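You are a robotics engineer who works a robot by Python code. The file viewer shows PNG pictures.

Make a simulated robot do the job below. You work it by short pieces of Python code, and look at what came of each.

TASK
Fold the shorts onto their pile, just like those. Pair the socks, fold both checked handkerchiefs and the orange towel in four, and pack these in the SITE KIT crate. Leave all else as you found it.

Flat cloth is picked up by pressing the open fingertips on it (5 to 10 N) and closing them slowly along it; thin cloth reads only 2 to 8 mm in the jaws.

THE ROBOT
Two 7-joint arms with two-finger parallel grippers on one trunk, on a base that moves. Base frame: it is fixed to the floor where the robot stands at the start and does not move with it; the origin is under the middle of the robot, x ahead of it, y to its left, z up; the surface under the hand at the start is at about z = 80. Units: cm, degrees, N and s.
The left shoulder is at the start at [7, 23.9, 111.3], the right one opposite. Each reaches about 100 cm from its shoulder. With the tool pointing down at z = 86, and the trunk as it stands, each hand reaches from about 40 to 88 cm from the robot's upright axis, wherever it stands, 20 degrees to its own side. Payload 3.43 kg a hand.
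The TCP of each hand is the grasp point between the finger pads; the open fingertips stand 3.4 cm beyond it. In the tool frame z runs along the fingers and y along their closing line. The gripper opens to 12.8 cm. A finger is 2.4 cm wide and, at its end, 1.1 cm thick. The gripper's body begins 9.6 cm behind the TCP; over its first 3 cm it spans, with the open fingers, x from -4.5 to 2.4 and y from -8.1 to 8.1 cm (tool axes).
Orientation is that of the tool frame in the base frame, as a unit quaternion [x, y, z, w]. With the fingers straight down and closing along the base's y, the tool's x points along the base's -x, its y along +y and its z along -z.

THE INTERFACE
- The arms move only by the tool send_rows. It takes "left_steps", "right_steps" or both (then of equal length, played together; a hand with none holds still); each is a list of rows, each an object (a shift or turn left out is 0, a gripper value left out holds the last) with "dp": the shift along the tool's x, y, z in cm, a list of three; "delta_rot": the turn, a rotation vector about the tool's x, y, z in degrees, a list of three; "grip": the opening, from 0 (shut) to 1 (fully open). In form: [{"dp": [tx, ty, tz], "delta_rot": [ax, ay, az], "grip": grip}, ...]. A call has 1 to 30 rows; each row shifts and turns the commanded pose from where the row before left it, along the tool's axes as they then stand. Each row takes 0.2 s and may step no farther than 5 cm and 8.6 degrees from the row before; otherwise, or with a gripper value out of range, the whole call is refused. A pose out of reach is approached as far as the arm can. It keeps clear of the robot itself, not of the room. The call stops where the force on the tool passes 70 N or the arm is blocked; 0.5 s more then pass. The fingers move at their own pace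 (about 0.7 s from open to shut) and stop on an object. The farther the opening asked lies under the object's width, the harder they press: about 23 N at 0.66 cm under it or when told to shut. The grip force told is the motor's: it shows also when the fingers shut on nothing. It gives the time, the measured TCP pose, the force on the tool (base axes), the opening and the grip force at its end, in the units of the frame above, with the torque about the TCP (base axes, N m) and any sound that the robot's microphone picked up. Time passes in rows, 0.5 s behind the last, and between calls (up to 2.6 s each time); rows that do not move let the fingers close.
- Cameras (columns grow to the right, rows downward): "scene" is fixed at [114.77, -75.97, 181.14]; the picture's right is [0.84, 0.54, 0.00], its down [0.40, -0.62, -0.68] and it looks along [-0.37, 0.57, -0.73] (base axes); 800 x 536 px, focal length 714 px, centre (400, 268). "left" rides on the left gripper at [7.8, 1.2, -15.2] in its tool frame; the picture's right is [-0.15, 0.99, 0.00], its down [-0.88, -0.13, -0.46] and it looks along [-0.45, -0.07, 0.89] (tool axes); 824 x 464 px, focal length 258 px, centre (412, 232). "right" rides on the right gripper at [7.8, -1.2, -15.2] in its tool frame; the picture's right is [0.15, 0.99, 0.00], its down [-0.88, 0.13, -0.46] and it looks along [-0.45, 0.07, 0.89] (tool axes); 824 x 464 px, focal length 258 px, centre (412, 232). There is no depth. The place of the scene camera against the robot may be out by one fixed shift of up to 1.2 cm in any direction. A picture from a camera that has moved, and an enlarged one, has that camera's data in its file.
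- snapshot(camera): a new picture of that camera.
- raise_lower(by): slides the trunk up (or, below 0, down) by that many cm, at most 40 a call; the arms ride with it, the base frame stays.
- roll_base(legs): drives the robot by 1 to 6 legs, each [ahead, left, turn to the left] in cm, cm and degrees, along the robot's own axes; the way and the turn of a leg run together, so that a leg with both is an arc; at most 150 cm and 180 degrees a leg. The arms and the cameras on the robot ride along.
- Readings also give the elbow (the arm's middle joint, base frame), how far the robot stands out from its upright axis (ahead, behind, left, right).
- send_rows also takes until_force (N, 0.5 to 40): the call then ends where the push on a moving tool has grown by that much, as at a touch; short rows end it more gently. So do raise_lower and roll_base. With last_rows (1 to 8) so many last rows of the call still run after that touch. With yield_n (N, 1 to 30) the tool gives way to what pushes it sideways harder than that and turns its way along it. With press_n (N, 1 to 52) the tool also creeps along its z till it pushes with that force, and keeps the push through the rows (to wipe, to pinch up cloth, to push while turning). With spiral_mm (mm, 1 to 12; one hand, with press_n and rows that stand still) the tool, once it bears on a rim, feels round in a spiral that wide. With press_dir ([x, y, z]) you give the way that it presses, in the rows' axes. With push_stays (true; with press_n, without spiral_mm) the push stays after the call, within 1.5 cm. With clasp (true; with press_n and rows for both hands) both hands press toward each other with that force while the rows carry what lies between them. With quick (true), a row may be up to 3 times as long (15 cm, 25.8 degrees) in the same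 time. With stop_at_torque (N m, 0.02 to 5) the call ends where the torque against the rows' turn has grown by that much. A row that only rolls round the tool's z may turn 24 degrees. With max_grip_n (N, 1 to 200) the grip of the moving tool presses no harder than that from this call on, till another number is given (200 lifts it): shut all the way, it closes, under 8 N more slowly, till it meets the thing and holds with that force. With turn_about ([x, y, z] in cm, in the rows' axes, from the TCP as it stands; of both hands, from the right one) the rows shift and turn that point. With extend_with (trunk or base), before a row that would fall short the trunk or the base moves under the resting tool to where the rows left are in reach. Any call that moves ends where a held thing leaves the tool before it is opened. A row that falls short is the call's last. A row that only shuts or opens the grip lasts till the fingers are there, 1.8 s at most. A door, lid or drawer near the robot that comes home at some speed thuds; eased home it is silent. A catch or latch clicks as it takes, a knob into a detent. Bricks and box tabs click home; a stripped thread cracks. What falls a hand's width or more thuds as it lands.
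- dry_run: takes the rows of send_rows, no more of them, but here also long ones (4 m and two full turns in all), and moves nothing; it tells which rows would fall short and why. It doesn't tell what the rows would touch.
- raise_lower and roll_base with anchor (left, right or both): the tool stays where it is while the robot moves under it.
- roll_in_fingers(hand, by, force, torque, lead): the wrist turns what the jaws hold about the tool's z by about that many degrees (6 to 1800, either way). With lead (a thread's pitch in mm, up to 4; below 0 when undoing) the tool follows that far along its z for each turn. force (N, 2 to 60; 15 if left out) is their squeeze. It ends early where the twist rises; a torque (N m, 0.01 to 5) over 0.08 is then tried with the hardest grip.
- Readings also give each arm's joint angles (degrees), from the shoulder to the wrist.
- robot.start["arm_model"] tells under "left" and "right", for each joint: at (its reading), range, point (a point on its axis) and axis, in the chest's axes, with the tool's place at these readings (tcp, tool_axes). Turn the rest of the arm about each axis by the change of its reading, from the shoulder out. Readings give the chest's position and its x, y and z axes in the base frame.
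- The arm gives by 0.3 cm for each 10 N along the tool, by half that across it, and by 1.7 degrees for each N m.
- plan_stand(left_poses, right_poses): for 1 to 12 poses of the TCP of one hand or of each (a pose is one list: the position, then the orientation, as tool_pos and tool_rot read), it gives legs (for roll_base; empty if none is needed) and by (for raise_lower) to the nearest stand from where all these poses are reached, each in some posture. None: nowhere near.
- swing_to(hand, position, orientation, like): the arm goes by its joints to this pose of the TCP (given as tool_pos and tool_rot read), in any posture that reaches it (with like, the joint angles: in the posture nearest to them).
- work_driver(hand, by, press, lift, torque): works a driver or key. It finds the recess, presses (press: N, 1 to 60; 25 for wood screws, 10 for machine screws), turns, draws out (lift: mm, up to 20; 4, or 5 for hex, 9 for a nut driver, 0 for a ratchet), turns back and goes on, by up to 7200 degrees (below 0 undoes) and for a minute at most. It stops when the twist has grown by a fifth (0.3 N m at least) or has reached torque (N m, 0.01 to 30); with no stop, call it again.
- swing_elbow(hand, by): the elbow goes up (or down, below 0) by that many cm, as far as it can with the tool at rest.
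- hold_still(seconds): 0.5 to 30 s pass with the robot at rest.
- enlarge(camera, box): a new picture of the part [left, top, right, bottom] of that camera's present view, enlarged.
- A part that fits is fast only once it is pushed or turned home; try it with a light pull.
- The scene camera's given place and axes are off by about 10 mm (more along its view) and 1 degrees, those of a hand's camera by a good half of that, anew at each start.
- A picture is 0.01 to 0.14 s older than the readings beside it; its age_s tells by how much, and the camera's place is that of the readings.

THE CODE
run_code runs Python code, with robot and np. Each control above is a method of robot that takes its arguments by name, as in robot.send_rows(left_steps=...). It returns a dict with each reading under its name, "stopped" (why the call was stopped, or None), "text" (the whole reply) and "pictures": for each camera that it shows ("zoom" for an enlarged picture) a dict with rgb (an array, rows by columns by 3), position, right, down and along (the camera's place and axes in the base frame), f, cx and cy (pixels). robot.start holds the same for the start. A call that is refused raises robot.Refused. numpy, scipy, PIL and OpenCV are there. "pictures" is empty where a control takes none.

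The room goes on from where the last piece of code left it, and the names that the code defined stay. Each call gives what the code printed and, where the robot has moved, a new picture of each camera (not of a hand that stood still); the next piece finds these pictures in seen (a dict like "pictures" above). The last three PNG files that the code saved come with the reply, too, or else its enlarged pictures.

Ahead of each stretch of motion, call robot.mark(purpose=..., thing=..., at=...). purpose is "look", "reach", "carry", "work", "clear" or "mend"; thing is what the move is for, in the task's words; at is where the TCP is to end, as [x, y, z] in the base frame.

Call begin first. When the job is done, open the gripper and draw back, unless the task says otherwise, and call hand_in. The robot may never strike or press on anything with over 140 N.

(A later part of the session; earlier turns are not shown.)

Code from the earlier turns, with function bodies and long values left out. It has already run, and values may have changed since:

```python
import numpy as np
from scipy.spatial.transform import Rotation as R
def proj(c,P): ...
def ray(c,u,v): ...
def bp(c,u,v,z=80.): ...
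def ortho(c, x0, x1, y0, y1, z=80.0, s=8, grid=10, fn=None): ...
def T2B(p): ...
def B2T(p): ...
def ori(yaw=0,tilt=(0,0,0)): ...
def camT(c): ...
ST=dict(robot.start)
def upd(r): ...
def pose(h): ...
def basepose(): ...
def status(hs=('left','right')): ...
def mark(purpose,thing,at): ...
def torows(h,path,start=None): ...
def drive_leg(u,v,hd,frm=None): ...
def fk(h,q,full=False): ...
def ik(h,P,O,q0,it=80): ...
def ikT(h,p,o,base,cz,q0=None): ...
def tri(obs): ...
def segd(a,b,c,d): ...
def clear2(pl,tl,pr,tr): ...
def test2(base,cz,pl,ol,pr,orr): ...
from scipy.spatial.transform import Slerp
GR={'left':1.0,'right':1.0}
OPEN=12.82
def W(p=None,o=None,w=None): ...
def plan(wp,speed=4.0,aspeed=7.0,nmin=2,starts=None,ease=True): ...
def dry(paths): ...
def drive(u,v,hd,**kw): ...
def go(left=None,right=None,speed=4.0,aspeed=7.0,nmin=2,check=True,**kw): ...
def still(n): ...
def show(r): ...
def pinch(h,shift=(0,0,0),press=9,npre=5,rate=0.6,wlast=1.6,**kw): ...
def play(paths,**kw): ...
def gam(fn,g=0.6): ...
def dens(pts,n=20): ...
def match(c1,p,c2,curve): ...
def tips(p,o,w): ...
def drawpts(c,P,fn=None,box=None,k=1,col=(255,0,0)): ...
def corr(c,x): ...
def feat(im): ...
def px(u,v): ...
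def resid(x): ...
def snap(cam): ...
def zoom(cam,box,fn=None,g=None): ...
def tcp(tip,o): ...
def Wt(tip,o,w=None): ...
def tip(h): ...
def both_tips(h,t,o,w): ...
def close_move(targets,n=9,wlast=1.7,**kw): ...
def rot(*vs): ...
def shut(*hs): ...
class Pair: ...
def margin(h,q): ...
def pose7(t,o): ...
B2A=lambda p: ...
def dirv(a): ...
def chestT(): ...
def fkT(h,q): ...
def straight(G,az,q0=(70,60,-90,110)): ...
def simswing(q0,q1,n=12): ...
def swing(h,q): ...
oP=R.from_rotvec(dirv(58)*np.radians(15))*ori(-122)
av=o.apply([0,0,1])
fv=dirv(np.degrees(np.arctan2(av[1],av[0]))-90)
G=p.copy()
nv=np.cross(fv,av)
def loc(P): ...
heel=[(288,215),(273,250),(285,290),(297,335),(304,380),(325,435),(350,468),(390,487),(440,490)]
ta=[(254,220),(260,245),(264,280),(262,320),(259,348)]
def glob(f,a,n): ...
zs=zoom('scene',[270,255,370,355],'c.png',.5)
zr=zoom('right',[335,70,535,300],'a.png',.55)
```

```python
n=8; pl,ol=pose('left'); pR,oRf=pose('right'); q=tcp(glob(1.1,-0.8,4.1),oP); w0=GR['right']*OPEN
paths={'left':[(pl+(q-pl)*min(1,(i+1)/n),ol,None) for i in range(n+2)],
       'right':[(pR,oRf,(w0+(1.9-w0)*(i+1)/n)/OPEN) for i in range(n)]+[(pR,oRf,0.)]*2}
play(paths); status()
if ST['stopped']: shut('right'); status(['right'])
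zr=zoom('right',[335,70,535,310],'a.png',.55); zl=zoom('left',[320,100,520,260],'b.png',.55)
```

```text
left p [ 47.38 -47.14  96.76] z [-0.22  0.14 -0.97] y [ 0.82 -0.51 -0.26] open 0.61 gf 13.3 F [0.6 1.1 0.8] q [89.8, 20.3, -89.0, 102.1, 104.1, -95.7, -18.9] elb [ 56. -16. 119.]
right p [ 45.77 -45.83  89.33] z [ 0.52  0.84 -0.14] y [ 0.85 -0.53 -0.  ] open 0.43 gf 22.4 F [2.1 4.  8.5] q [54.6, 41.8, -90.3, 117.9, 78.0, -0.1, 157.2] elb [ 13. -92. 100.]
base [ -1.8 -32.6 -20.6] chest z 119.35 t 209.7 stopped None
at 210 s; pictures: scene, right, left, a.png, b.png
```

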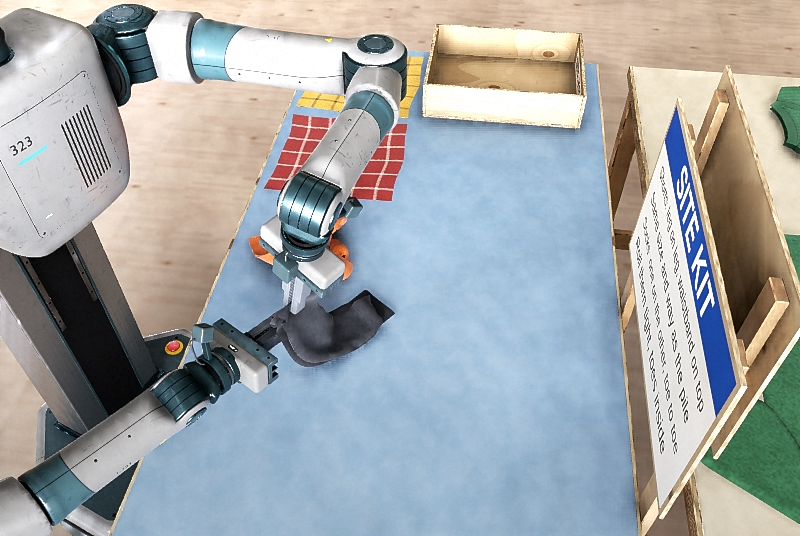

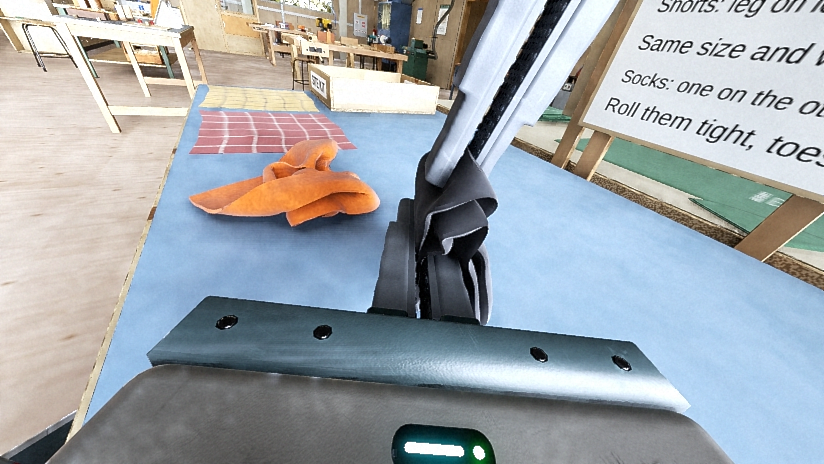

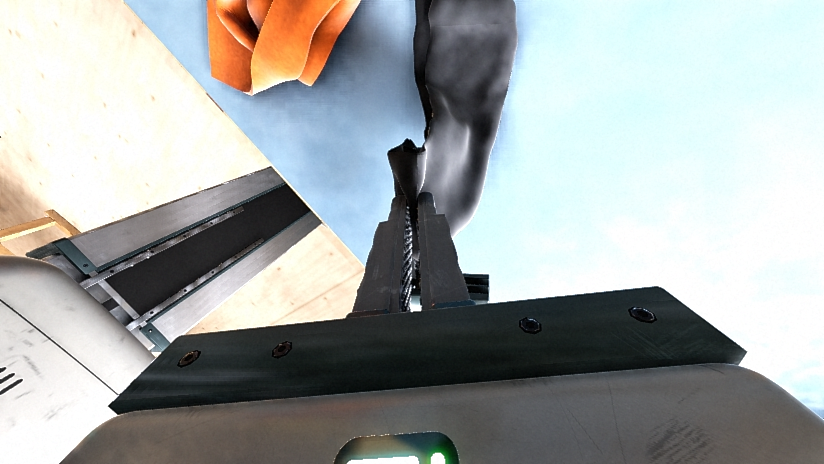

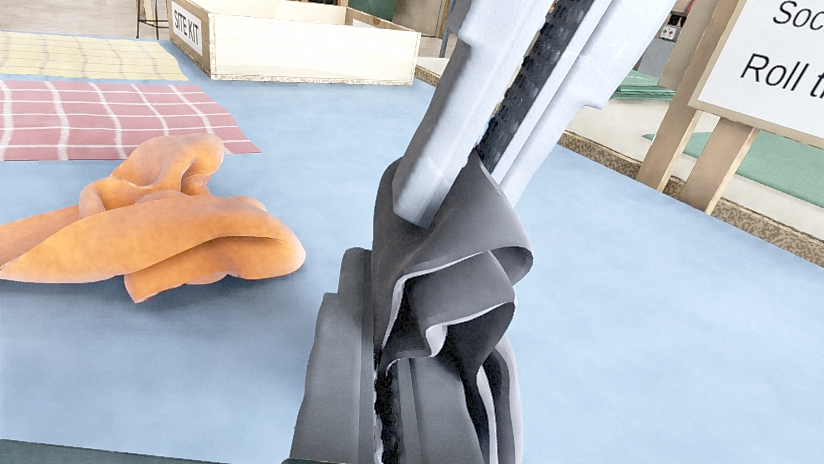

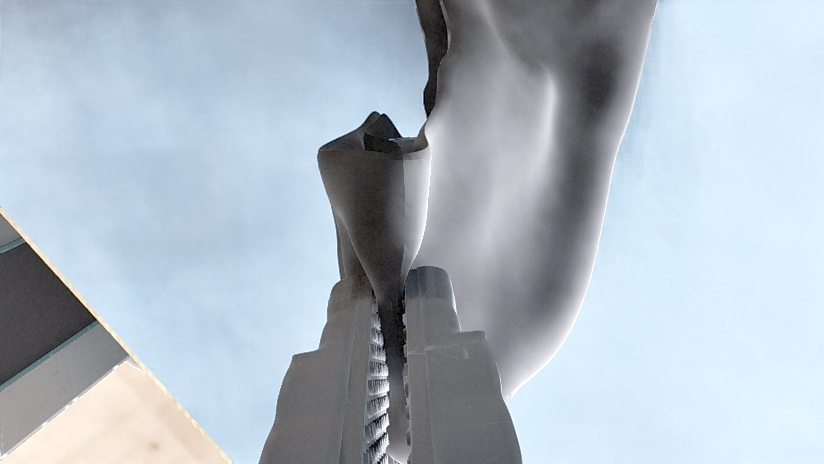

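```python
cs=snap('scene'); c1=bp(cs,365,290.5,80.4); c2=bp(cs,394.5,313,80.4); print(c1.round(1),c2.round(1))
cm=(c1+c2)/2; e_=c2-c1; aL=np.degrees(np.arctan2(e_[1],e_[0]))+90; print(cm,aL)
mark('reach','socks',cm-3*dirv(aL)+[0,0,3.5])
t=tip('left')
go(left=[Wt(t+[0.2,0,0.2],oP,2.2),Wt(t+1.0*fv+[0,0,2],oP,3.5),Wt(t+3*fv+2*av+[0,0,5.5],ori(-110),5),Wt(cm-3*dirv(aL)+[0,0,11],ori(aL-90),8)],speed=2.5,aspeed=7)
status()
cl=snap('left'); ortho(cl,40,76,-60,-22,z=81,s=20,grid=5,fn='a.png'); gam('a.png',.6)
zs=zoom('scene',[260,260,420,380],'c.png',.5); zr=zoom('right',[335,120,575,330],'b.png',.55)
```

```text
[ 55.4 -30.9  80.4] [ 61.7 -35.8  80.4]
[ 58.53899937 -33.3430387   80.4       ] 52.451301709904605
left p [ 56.73 -35.68  94.84] z [-0.  0. -1.] y [ 0.61  0.79 -0.  ] open 7.85 gf 0.0 F [-2.1 -2.1 -0.9] q [92.0, 40.1, -93.7, 112.6, 90.5, -87.3, 55.4] elb [ 55.  -2. 120.]
right p [ 45.77 -45.76  89.31] z [ 0.52  0.84 -0.14] y [ 0.85 -0.53 -0.  ] open 0.43 gf 22.4 F [2.8 3.9 7.8] q [54.3, 41.8, -89.7, 118.0, 79.0, -0.5, 156.1] elb [ 13. -92.  99.]
base [ -1.8 -32.6 -20.6] chest z 119.27 t 213.5 stopped None
at 214 s; pictures: scene, left, a.png, c.png, b.png
```

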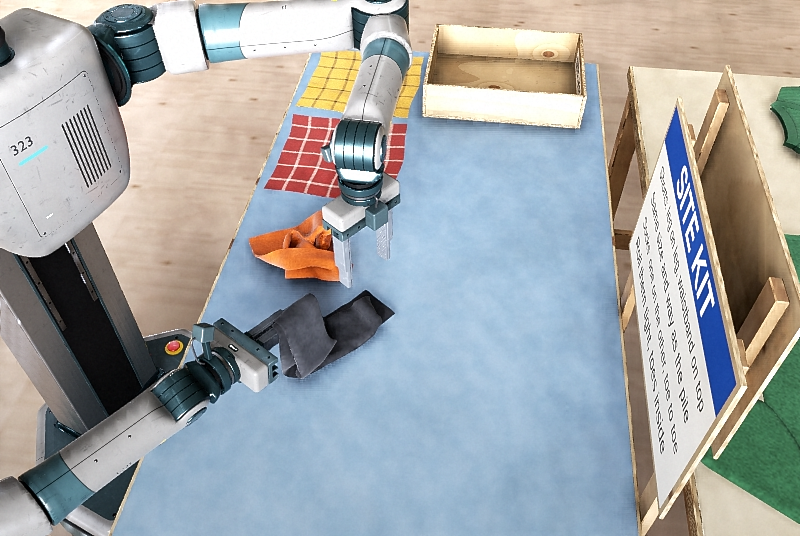

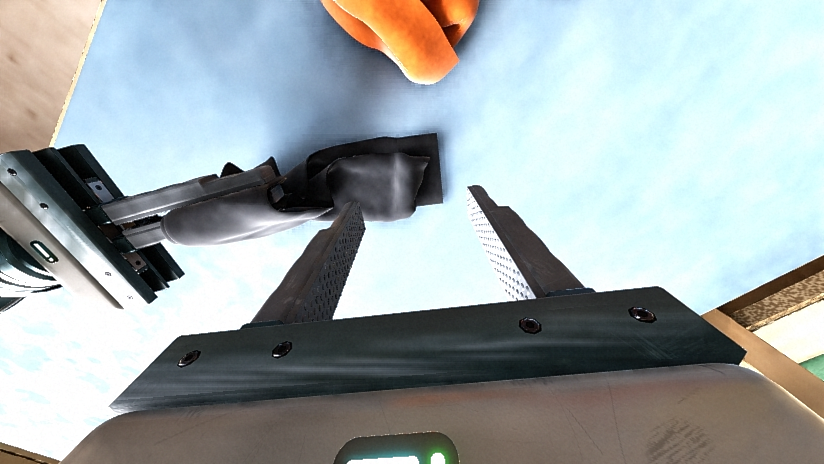

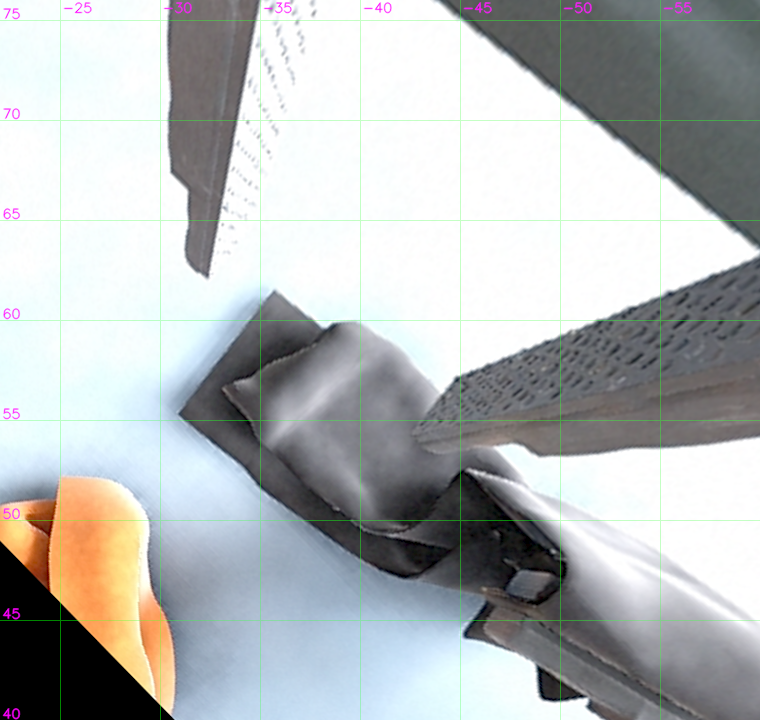

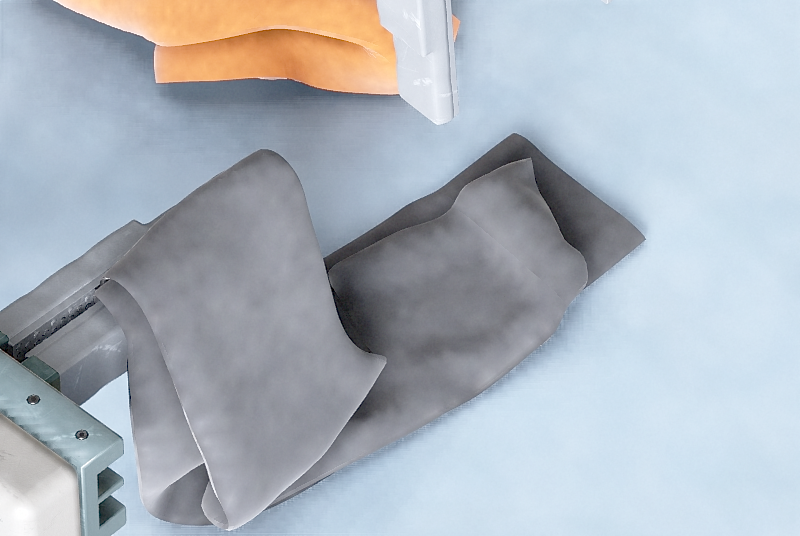

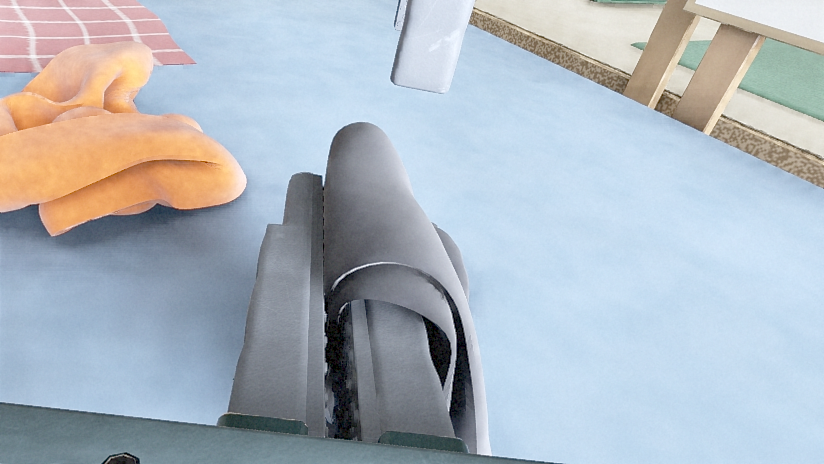

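```python
dL=dirv(52); side=dirv(52-90)
oC=R.from_rotvec(dirv(52+90)*np.radians(2.5))*ori(-38); print(oC.apply([0,1,0]))
cC=np.array([58.5,-33.3,0])-4.0*dL+0.4*side
go(left=[Wt(cC+[0,0,84],oC,6.2),Wt(cC+[0,0,81.4],oC,6.2)],speed=2.5)
def pinch(h,shift=(0,0,0),press=9,npre=4,rate=0.6,wlast=1.9,**kw):
    w0=GR[h]*OPEN; n=max(1,int(round((w0-wlast)/rate))); ws=list(np.linspace(w0,wlast,n+1)[1:])
    p,o=pose(h); s=o.inv().apply(np.asarray(shift,float)); rows=still(npre)
    for w in ws: rows.append({'dp':[float(s[0]/n),float(s[1]/n),0.],'grip':float(w/OPEN)})
    rows+=[{'dp':[0,0,0],'grip':float(wlast/OPEN)},{'dp':[0,0,0],'grip':0.},{'dp':[0,0,0],'grip':0.}]
    r=upd(robot.send_rows(**{h+'_steps':rows},press_n=press,**kw)); GR[h]=0.; show(r)
    if r['stopped']: print('STOPPED',r['stopped']); shut(h)
    return r
pinch('left',shift=-2.0*dL,press=8); status()
zl=zoom('left',[280,120,540,266],'a.png',.5); zs=zoom('scene',[260,260,420,380],'c.png',.5)
```

```text
[ 0.6150755   0.78726074 -0.04361939]
left p [ 55.22 -38.21  83.77] z [-0.02 -0.04 -1.  ] y [ 0.61  0.79 -0.04] open 0.72 gf 15.8 F [-0.4 -1.5  8.4] q [81.6, 37.0, -97.4, 109.9, 80.3, -78.4, 56.8] elb [ 55.  -4. 114.]
right p [ 45.74 -45.75  89.33] z [ 0.52  0.84 -0.14] y [ 0.85 -0.53 -0.  ] open 0.43 gf 23.1 F [2.9 4.1 7.8] q [54.4, 41.8, -90.0, 117.9, 79.0, -0.3, 156.1] elb [ 13. -92. 100.]
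base [ -1.8 -32.6 -20.6] chest z 119.31 t 218.6 stopped None
at 219 s; pictures: scene, left, a.png, c.png
```

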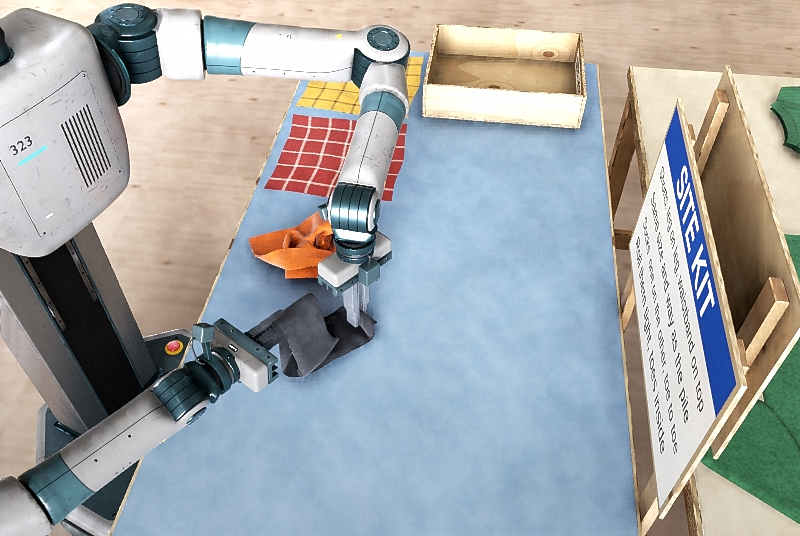

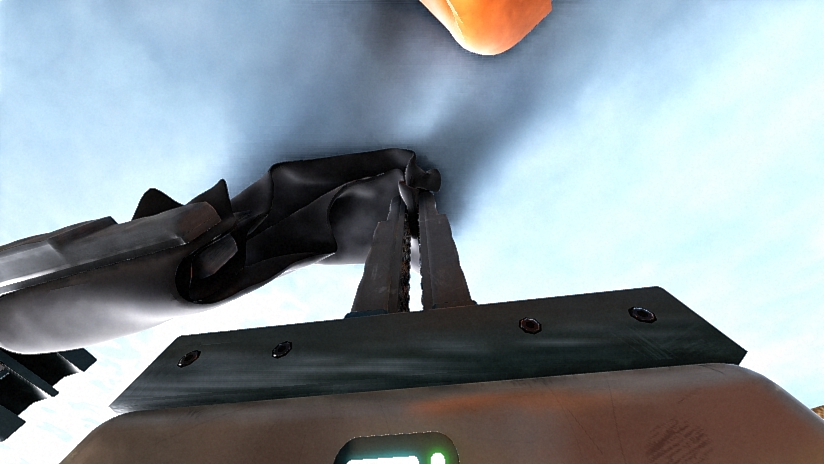

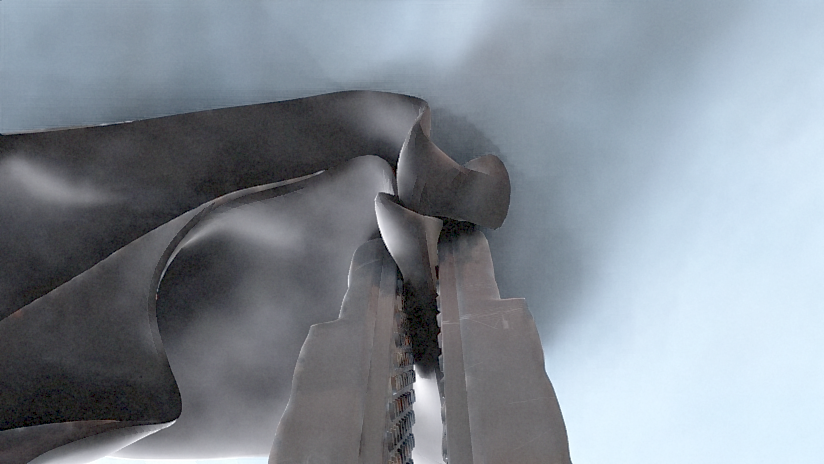

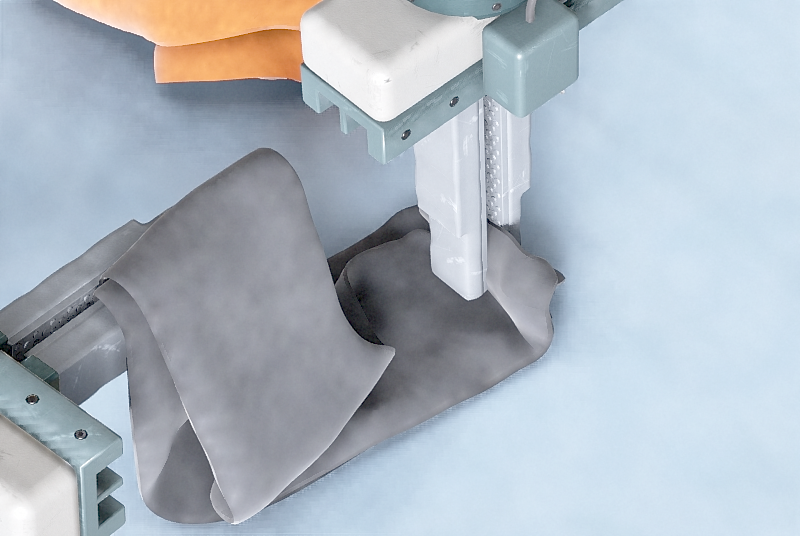

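```python
pR,oRf=pose('right'); av=oRf.apply([0,0,1]); fv=dirv(np.degrees(np.arctan2(av[1],av[0]))-90); nv=np.cross(fv,av); G=pR.copy()
print(loc(tip('left')))
mark('work','socks',tcp(glob(20,9,2),ori(-95)))
go(left=[Wt(glob(7,12,-3),ori(-45)),Wt(glob(14,11,1),ori(-70)),Wt(glob(20,8,2.5),ori(-95))],speed=2.5)
upd(robot.raise_lower(by=8)); status()
G=pose('right')[0].copy(); print(loc(tip('left')))
zl=zoom('left',[100,80,520,320],'a.png',.55); zs=zoom('scene',[230,230,470,400],'c.png',.5); zr=zoom('right',[335,120,735,330],'b.png',.55)
```

```text
[ 4.1 12.4 -7.2]
left p [ 67.08 -49.33 101.42] z [-0.    0.01 -1.  ] y [ 1.   -0.08 -0.  ] open 0.65 gf 14.4 F [-0.2  1.4  0.3] q [90.5, 19.5, -93.9, 76.4, 91.2, -86.8, -17.3] elb [ 56. -17. 127.]
right p [ 45.81 -45.84  97.22] z [ 0.52  0.84 -0.15] y [ 0.85 -0.53 -0.  ] open 0.43 gf 22.9 F [3.  4.1 8. ] q [54.0, 41.8, -89.5, 118.0, 83.4, -0.7, 151.6] elb [ 13. -92. 107.]
base [ -1.8 -32.6 -20.6] chest z 127.22 t 223.0 stopped None
[19.9  8.   2. ]
at 223 s; pictures: scene, right, left, a.png, c.png, b.png
```

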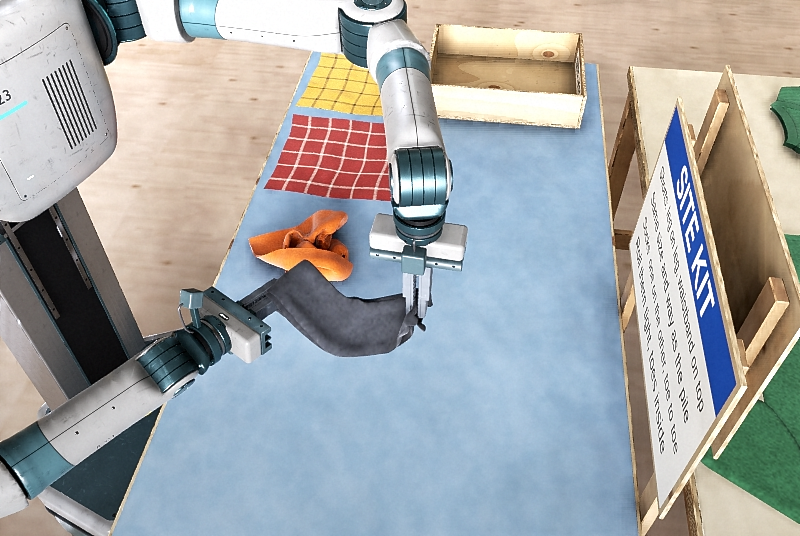

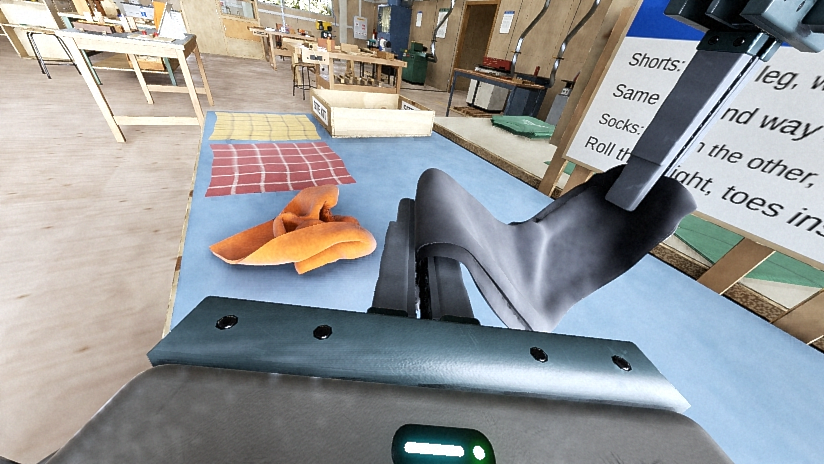

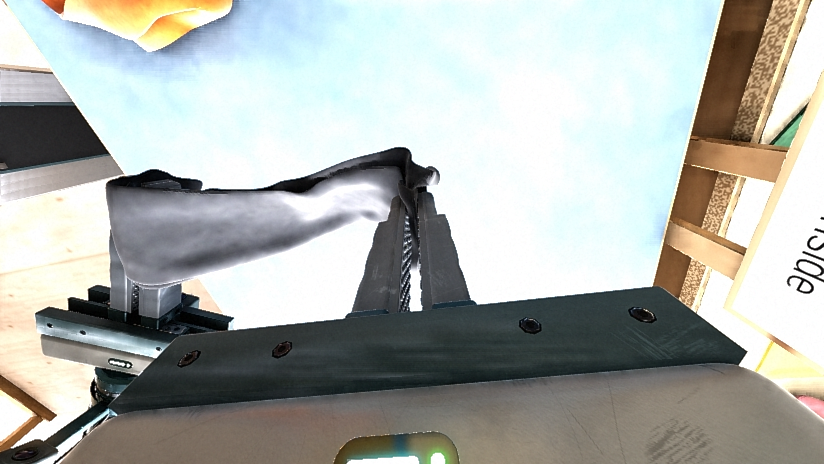

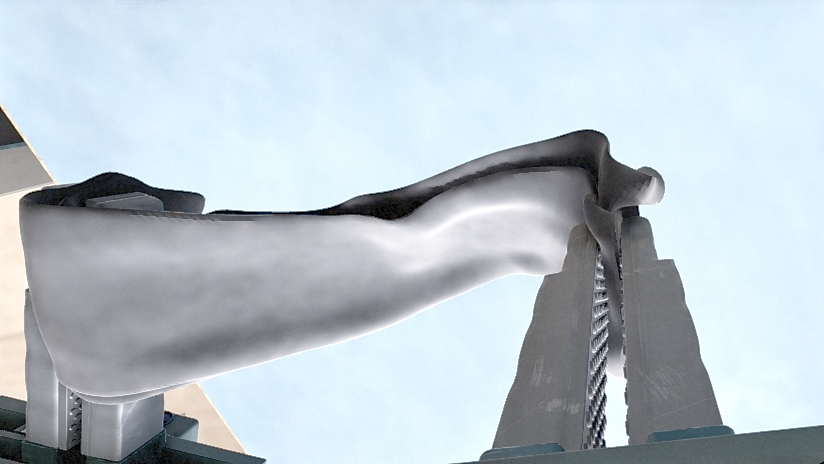

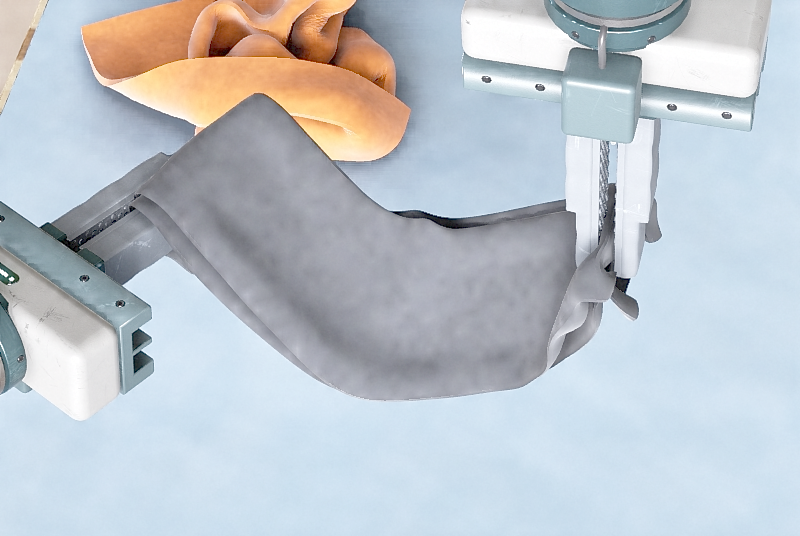

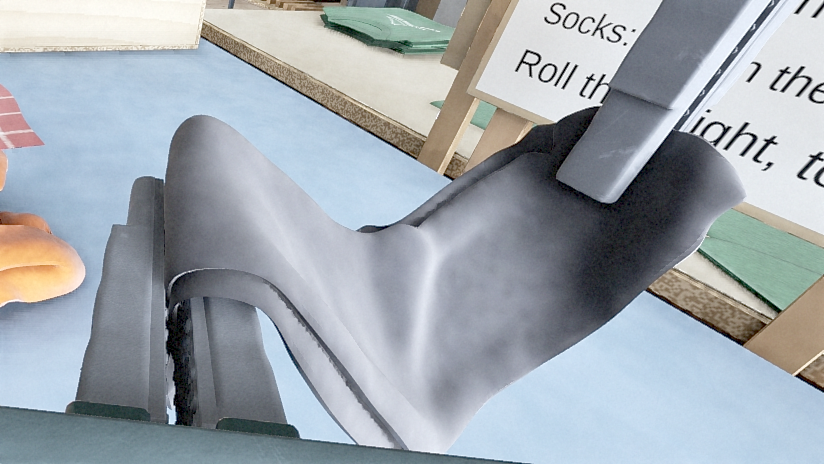

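```python
go(left=[Wt(glob(22,5.5,2.5),ori(-103))],speed=2)
go(left=[Wt(glob(30,5.5,2.5),ori(-103))],speed=0.4,until_force=3)
status(); print(loc(tip('left')))
zl=zoom('left',[60,80,520,340],'a.png',.55); zs=zoom('scene',[230,230,490,400],'c.png',.5); zr=zoom('right',[335,120,795,330],'b.png',.55)
```

```text
NOTE ["stopped in row 17 (left hand): the force on the tool changed by as much as was asked; the commanded pose now lies on the row's line, as far along as the tool got"]
STOPPED stopped in row 17 (left hand): the force on the tool changed by as much as was asked; the commanded pose now lies on the row's line, as far along as the tool got
left p [ 72.06 -55.36 102.23] z [-0. -0. -1.] y [ 0.97 -0.22 -0.  ] open 0.68 gf 14.9 F [-2.7  0.4 -0.7] q [89.7, 7.5, -91.6, 51.9, 90.8, -88.3, -38.0] elb [ 54. -26. 127.]
right p [ 45.89 -45.84  97.35] z [ 0.52  0.84 -0.14] y [ 0.85 -0.53 -0.  ] open 0.43 gf 23.4 F [5.5 3.5 8. ] q [54.2, 41.8, -89.4, 118.0, 83.6, -0.8, 151.7] elb [ 13. -92. 107.]
base [ -1.8 -32.6 -20.6] chest z 127.22 t 228.4 stopped stopped in row 17 (left hand): the force on the tool changed by as much as was asked; the commanded pose now lies on the row's line, as far along as the tool got
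[27.3  5.4  2.4]
at 229 s; pictures: scene, left, a.png, c.png, b.png
```

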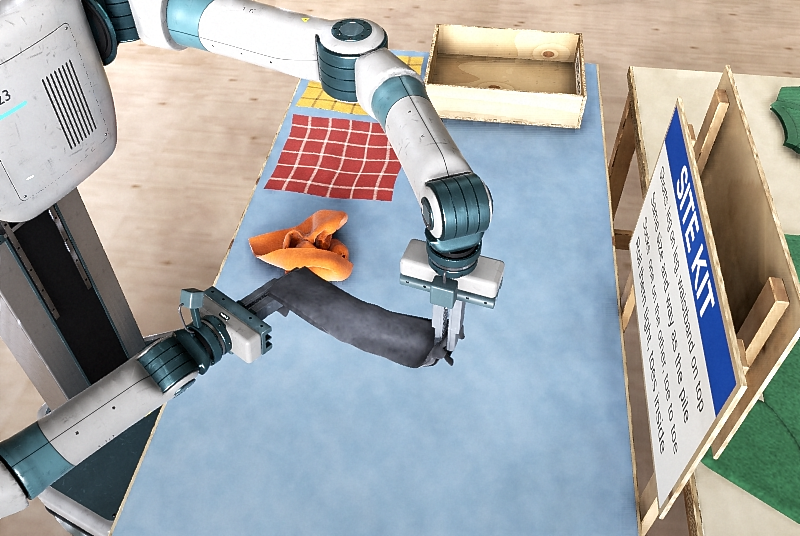

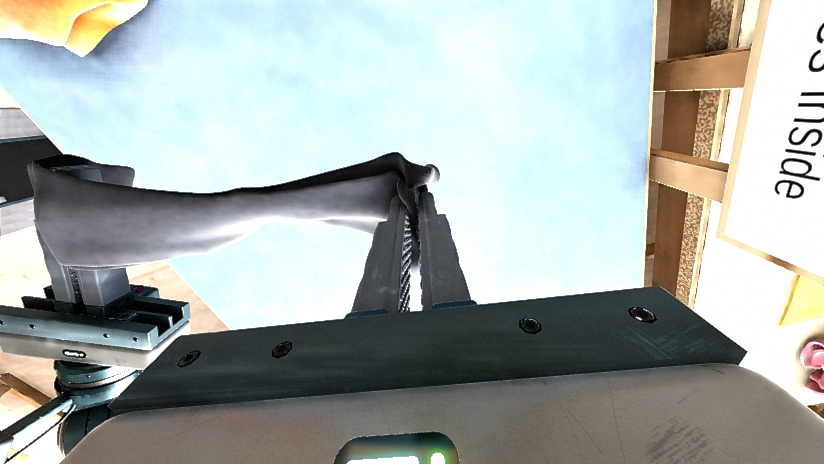

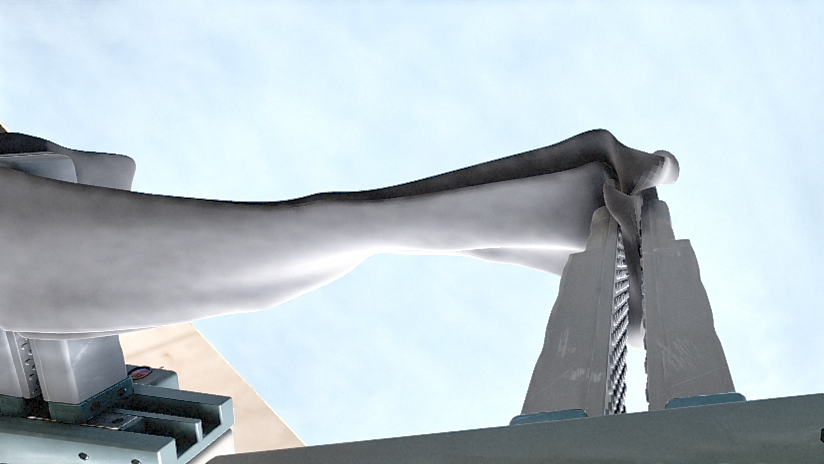

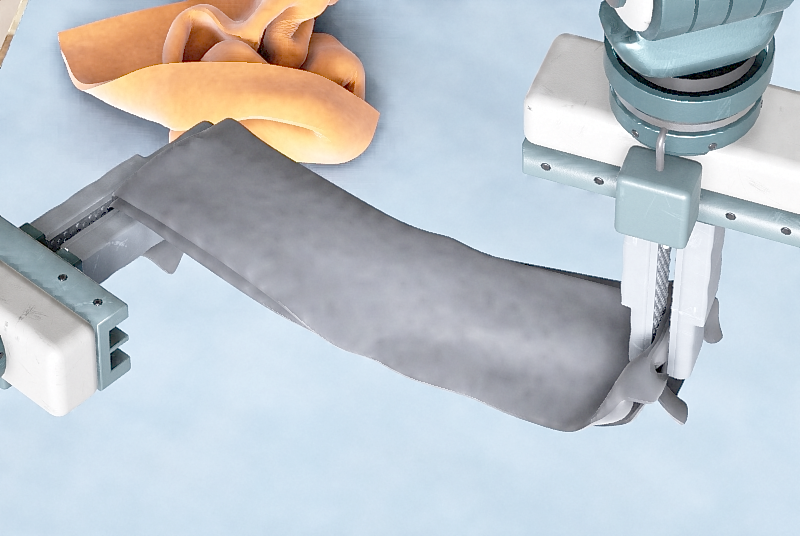

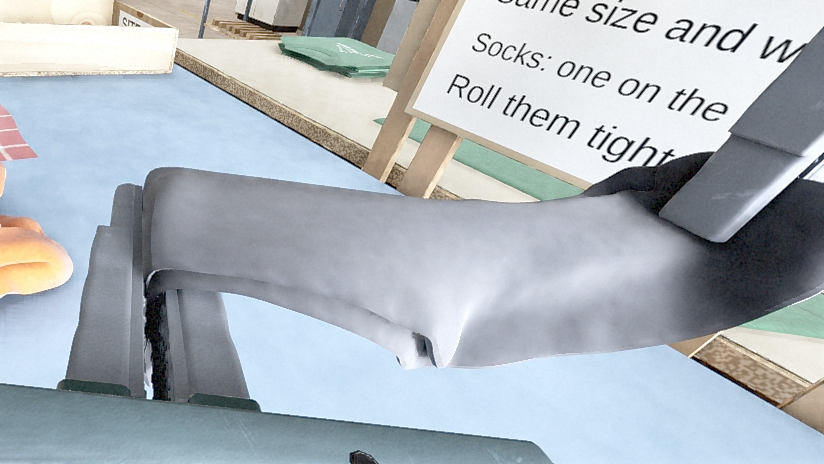

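```python
WOUND=0.
def wind(deg,f1,a1,n1=2.5,yaw=None,step=12.,tilt=0.,dryonly=False):
    global WOUND
    N=int(np.ceil(deg/step)); l0=np.array([(tip('left')-G)@v for v in (fv,av,nv)]); l1=np.array([f1,a1,n1]); o0=pose('left')[1]
    o1=o0 if yaw is None else R.from_rotvec(fv*np.radians(-tilt))*ori(yaw); sl=Slerp([0,1],R.concatenate([o0,o1]))
    path=[]
    for i in range(N):
        s_=(i+1)/N; sl_=min(1,(i+1.5)/N); o_=sl(s_); path.append((tcp(glob(*(l0+(l1-l0)*sl_)),o_),o_,None))
    rr=[{'dp':[0,0,0],'delta_rot':[0,0,-deg/N]} for _ in range(N)]; lr=torows('left',path)
    tx=robot.dry_run(left_steps=lr,right_steps=rr)['text']
    if 'short' in tx or dryonly: print('DRY',tx); return
    r=upd(robot.send_rows(left_steps=lr,right_steps=rr)); WOUND+=deg
    print([l for l in r['text'].split('\n') if not l.startswith(('time','left_','right_','trunk','robot x','stands','chest','left joints'))])
    status(); print('wound',WOUND,'left',loc(tip('left')),'fork',loc(pose('right')[0]),'pull',round(float(-B2T(ST['left_wrist_force'])@fv),1))
def views():
    zoom('left',[100,80,520,340],'a.png',.55); zoom('scene',[220,220,450,390],'c.png',.5); zoom('right',[262,120,562,330],'b.png',.55)
wind(180,20.0,3.0,yaw=-110); views()
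```

```text
["right joints allow a turn about the tool's z of: [280.0, -360.0]"]
left p [ 64.64 -53.5  102.7 ] z [ 0.    0.01 -1.  ] y [ 0.94 -0.35 -0.  ] open 0.68 gf 15.5 F [-1.6  0.6 -0.5] q [90.4, 14.8, -91.7, 75.5, 90.4, -88.7, -29.0] elb [ 56. -21. 128.]
right p [ 45.79 -45.75  97.39] z [ 0.52  0.84 -0.15] y [-0.85  0.53  0.01] open 0.43 gf 22.9 F [ 2.3  1.4 -0.1] q [54.9, 41.8, -90.5, 118.3, -1.8, -0.6, 57.3] elb [ 14. -92. 108.]
base [ -1.8 -32.6 -20.6] chest z 127.25 t 232.3 stopped None
wound 180.0 left [20.   3.1  2.6] fork [-0.1  0.   0.2] pull 1.7
at 232 s; pictures: scene, right, left, a.png, c.png, b.png
```

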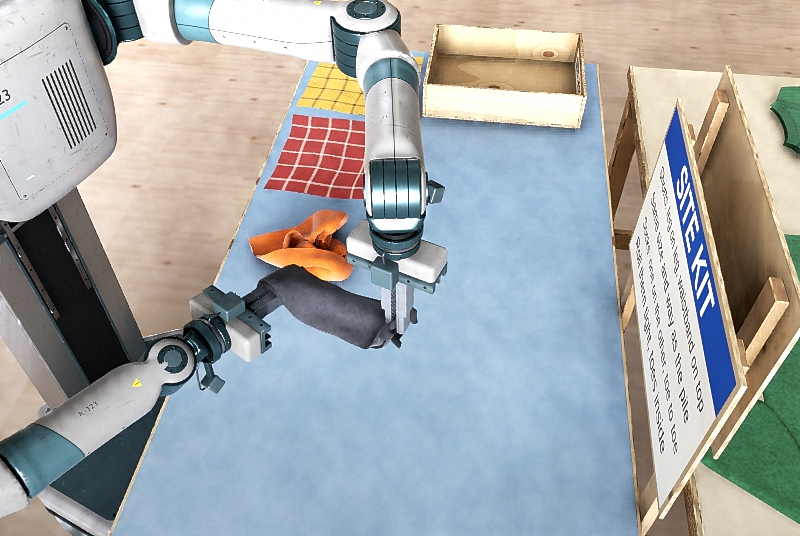

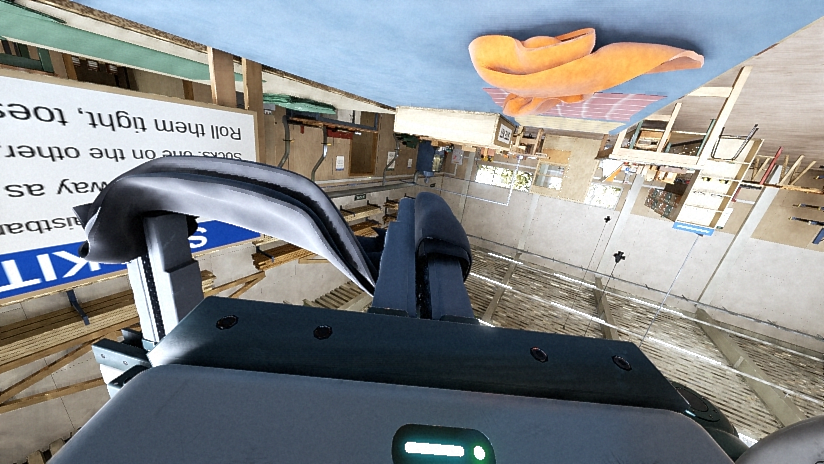

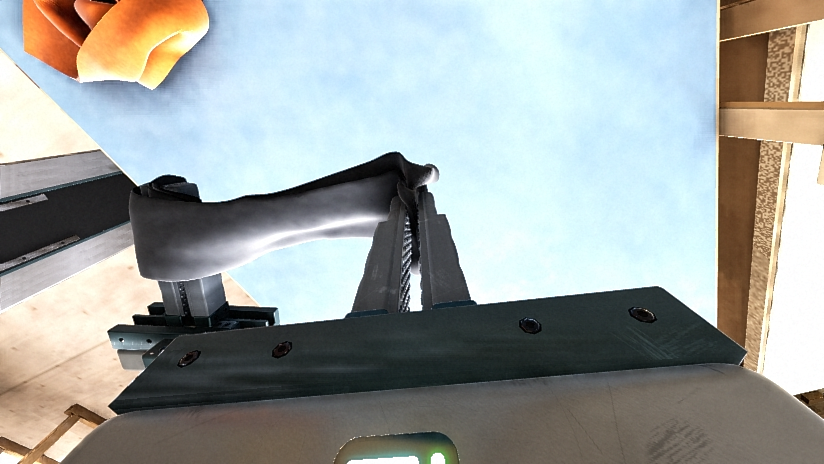

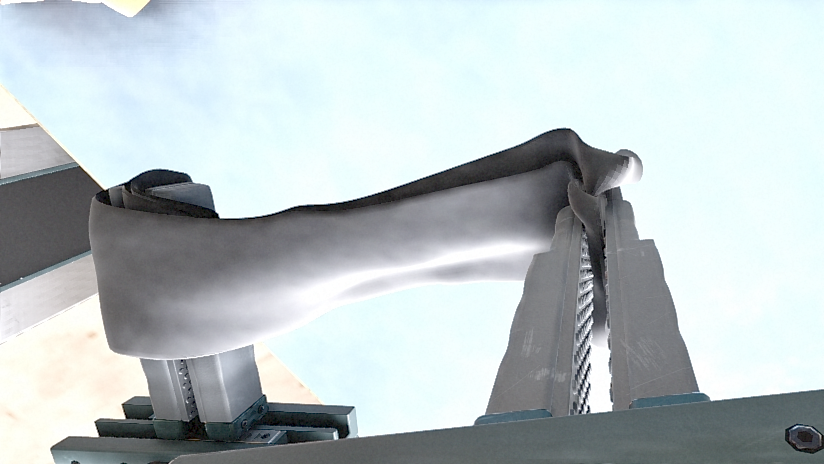

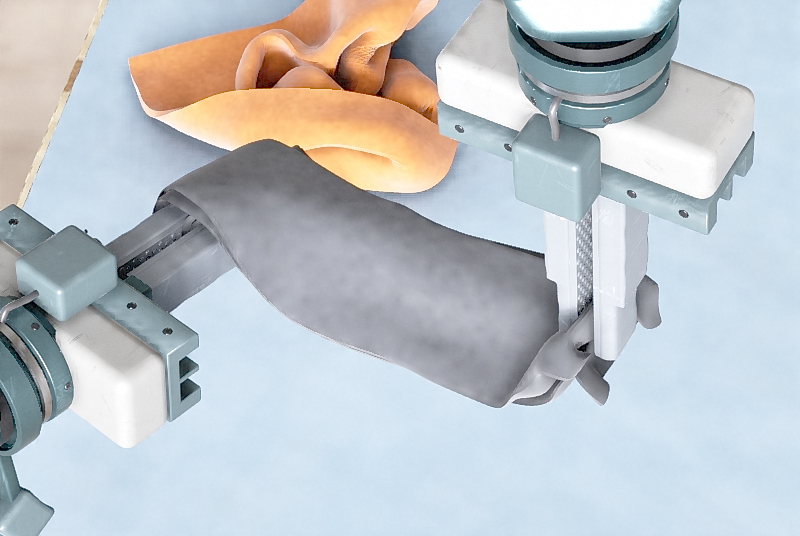

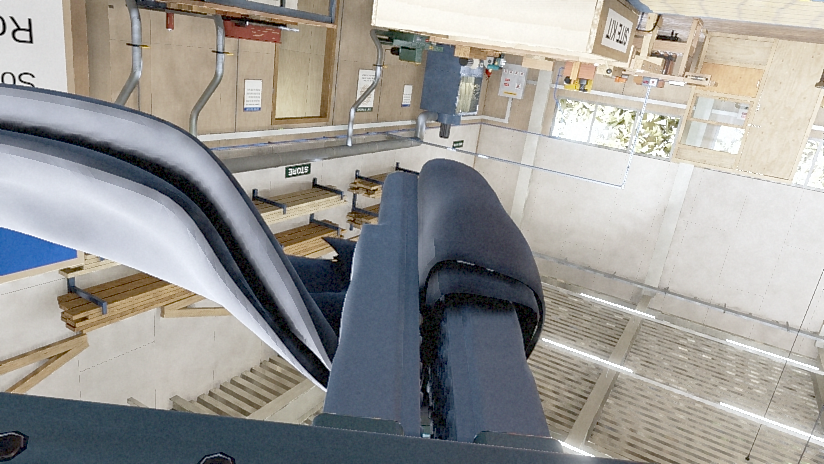

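```python
wind(180,12.4,0.8,yaw=-120,tilt=12); views()
```

```text
["right joints allow a turn about the tool's z of: [210.0, -210.0]"]
left p [ 57.29 -50.76 102.88] z [-0.11 -0.18 -0.98] y [ 0.87 -0.5  -0.  ] open 0.68 gf 14.9 F [-1.2 -0.3 -1.3] q [87.0, 25.5, -87.1, 95.5, 93.2, -81.5, -29.9] elb [ 56. -13. 125.]
right p [ 45.82 -45.76  97.3 ] z [ 0.52  0.84 -0.15] y [ 0.85 -0.53 -0.01] open 0.43 gf 22.8 F [-1.8 -1.7 -1.9] q [46.1, 41.2, -79.0, 118.0, -92.5, 8.1, -34.9] elb [ 11. -91. 104.]
base [ -1.8 -32.6 -20.6] chest z 127.24 t 235.8 stopped None
wound 360.0 left [12.4  0.8  2.5] fork [-0.   0.1  0.1] pull 0.8
at 236 s; pictures: scene, right, left, a.png, c.png, b.png
```

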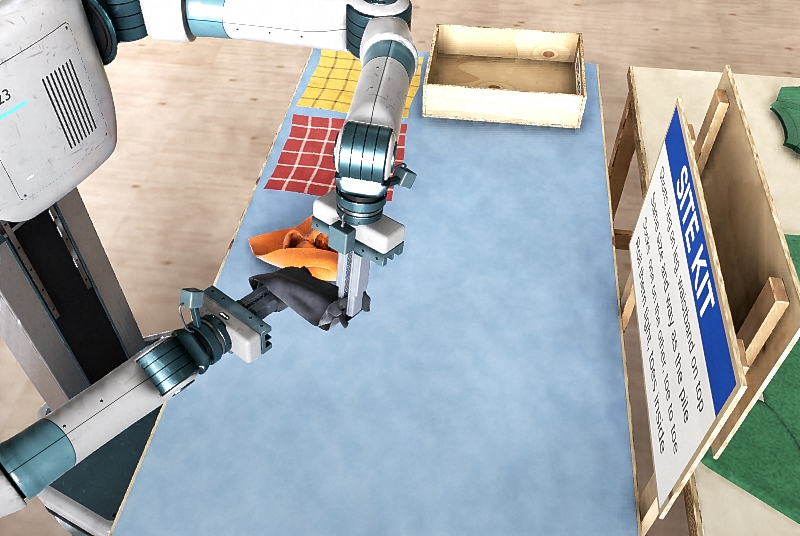

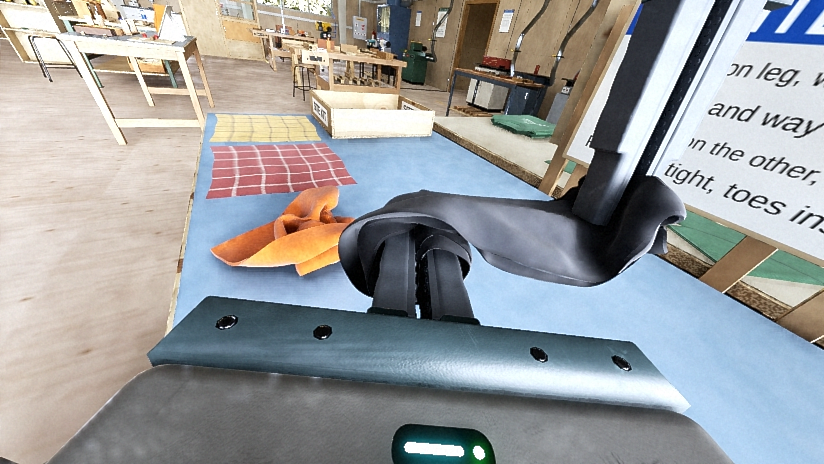

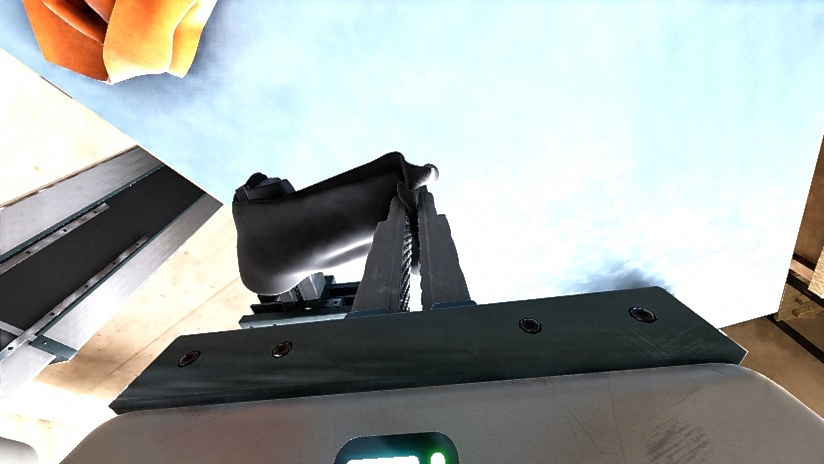

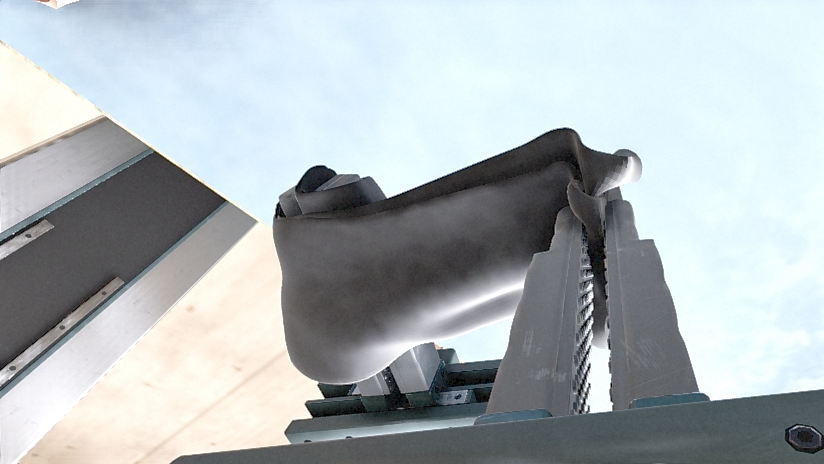

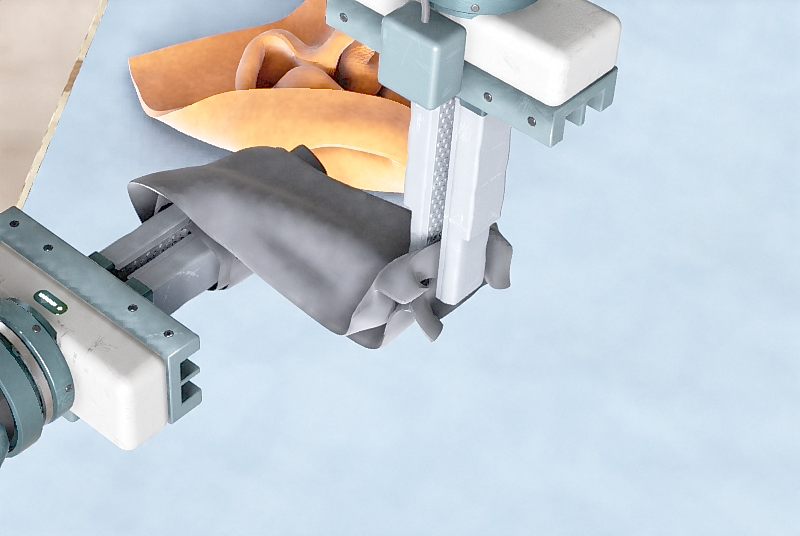

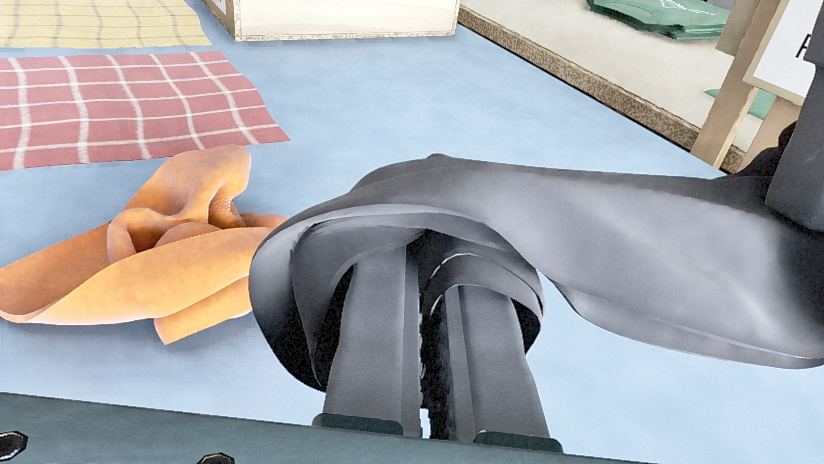

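```python
wind(120,6.3,-0.3,n1=0.0,yaw=-122,tilt=12,step=10); views()
```

```text
["right joints allow a turn about the tool's z of: [330.0, -90.0]"]
left p [ 51.31 -48.82 100.69] z [-0.11 -0.17 -0.98] y [ 0.85 -0.53 -0.  ] open 0.68 gf 14.3 F [-1.8  1.5  2.2] q [84.7, 28.0, -88.1, 107.5, 89.8, -79.7, -22.2] elb [ 56. -11. 124.]
right p [ 45.82 -45.83  97.2 ] z [ 0.52  0.84 -0.15] y [-0.35  0.37  0.86] open 0.43 gf 23.1 F [-0.3 -1.6  3.3] q [46.3, 41.2, -79.3, 118.0, -93.8, 8.0, -153.7] elb [ 11. -91. 104.]
base [ -1.8 -32.6 -20.6] chest z 127.25 t 238.8 stopped None
wound 480.0 left [ 6.2 -0.4  0.1] fork [ 0.  0. -0.] pull 2.4
at 240 s; pictures: scene, right, left, a.png, c.png, b.png
```

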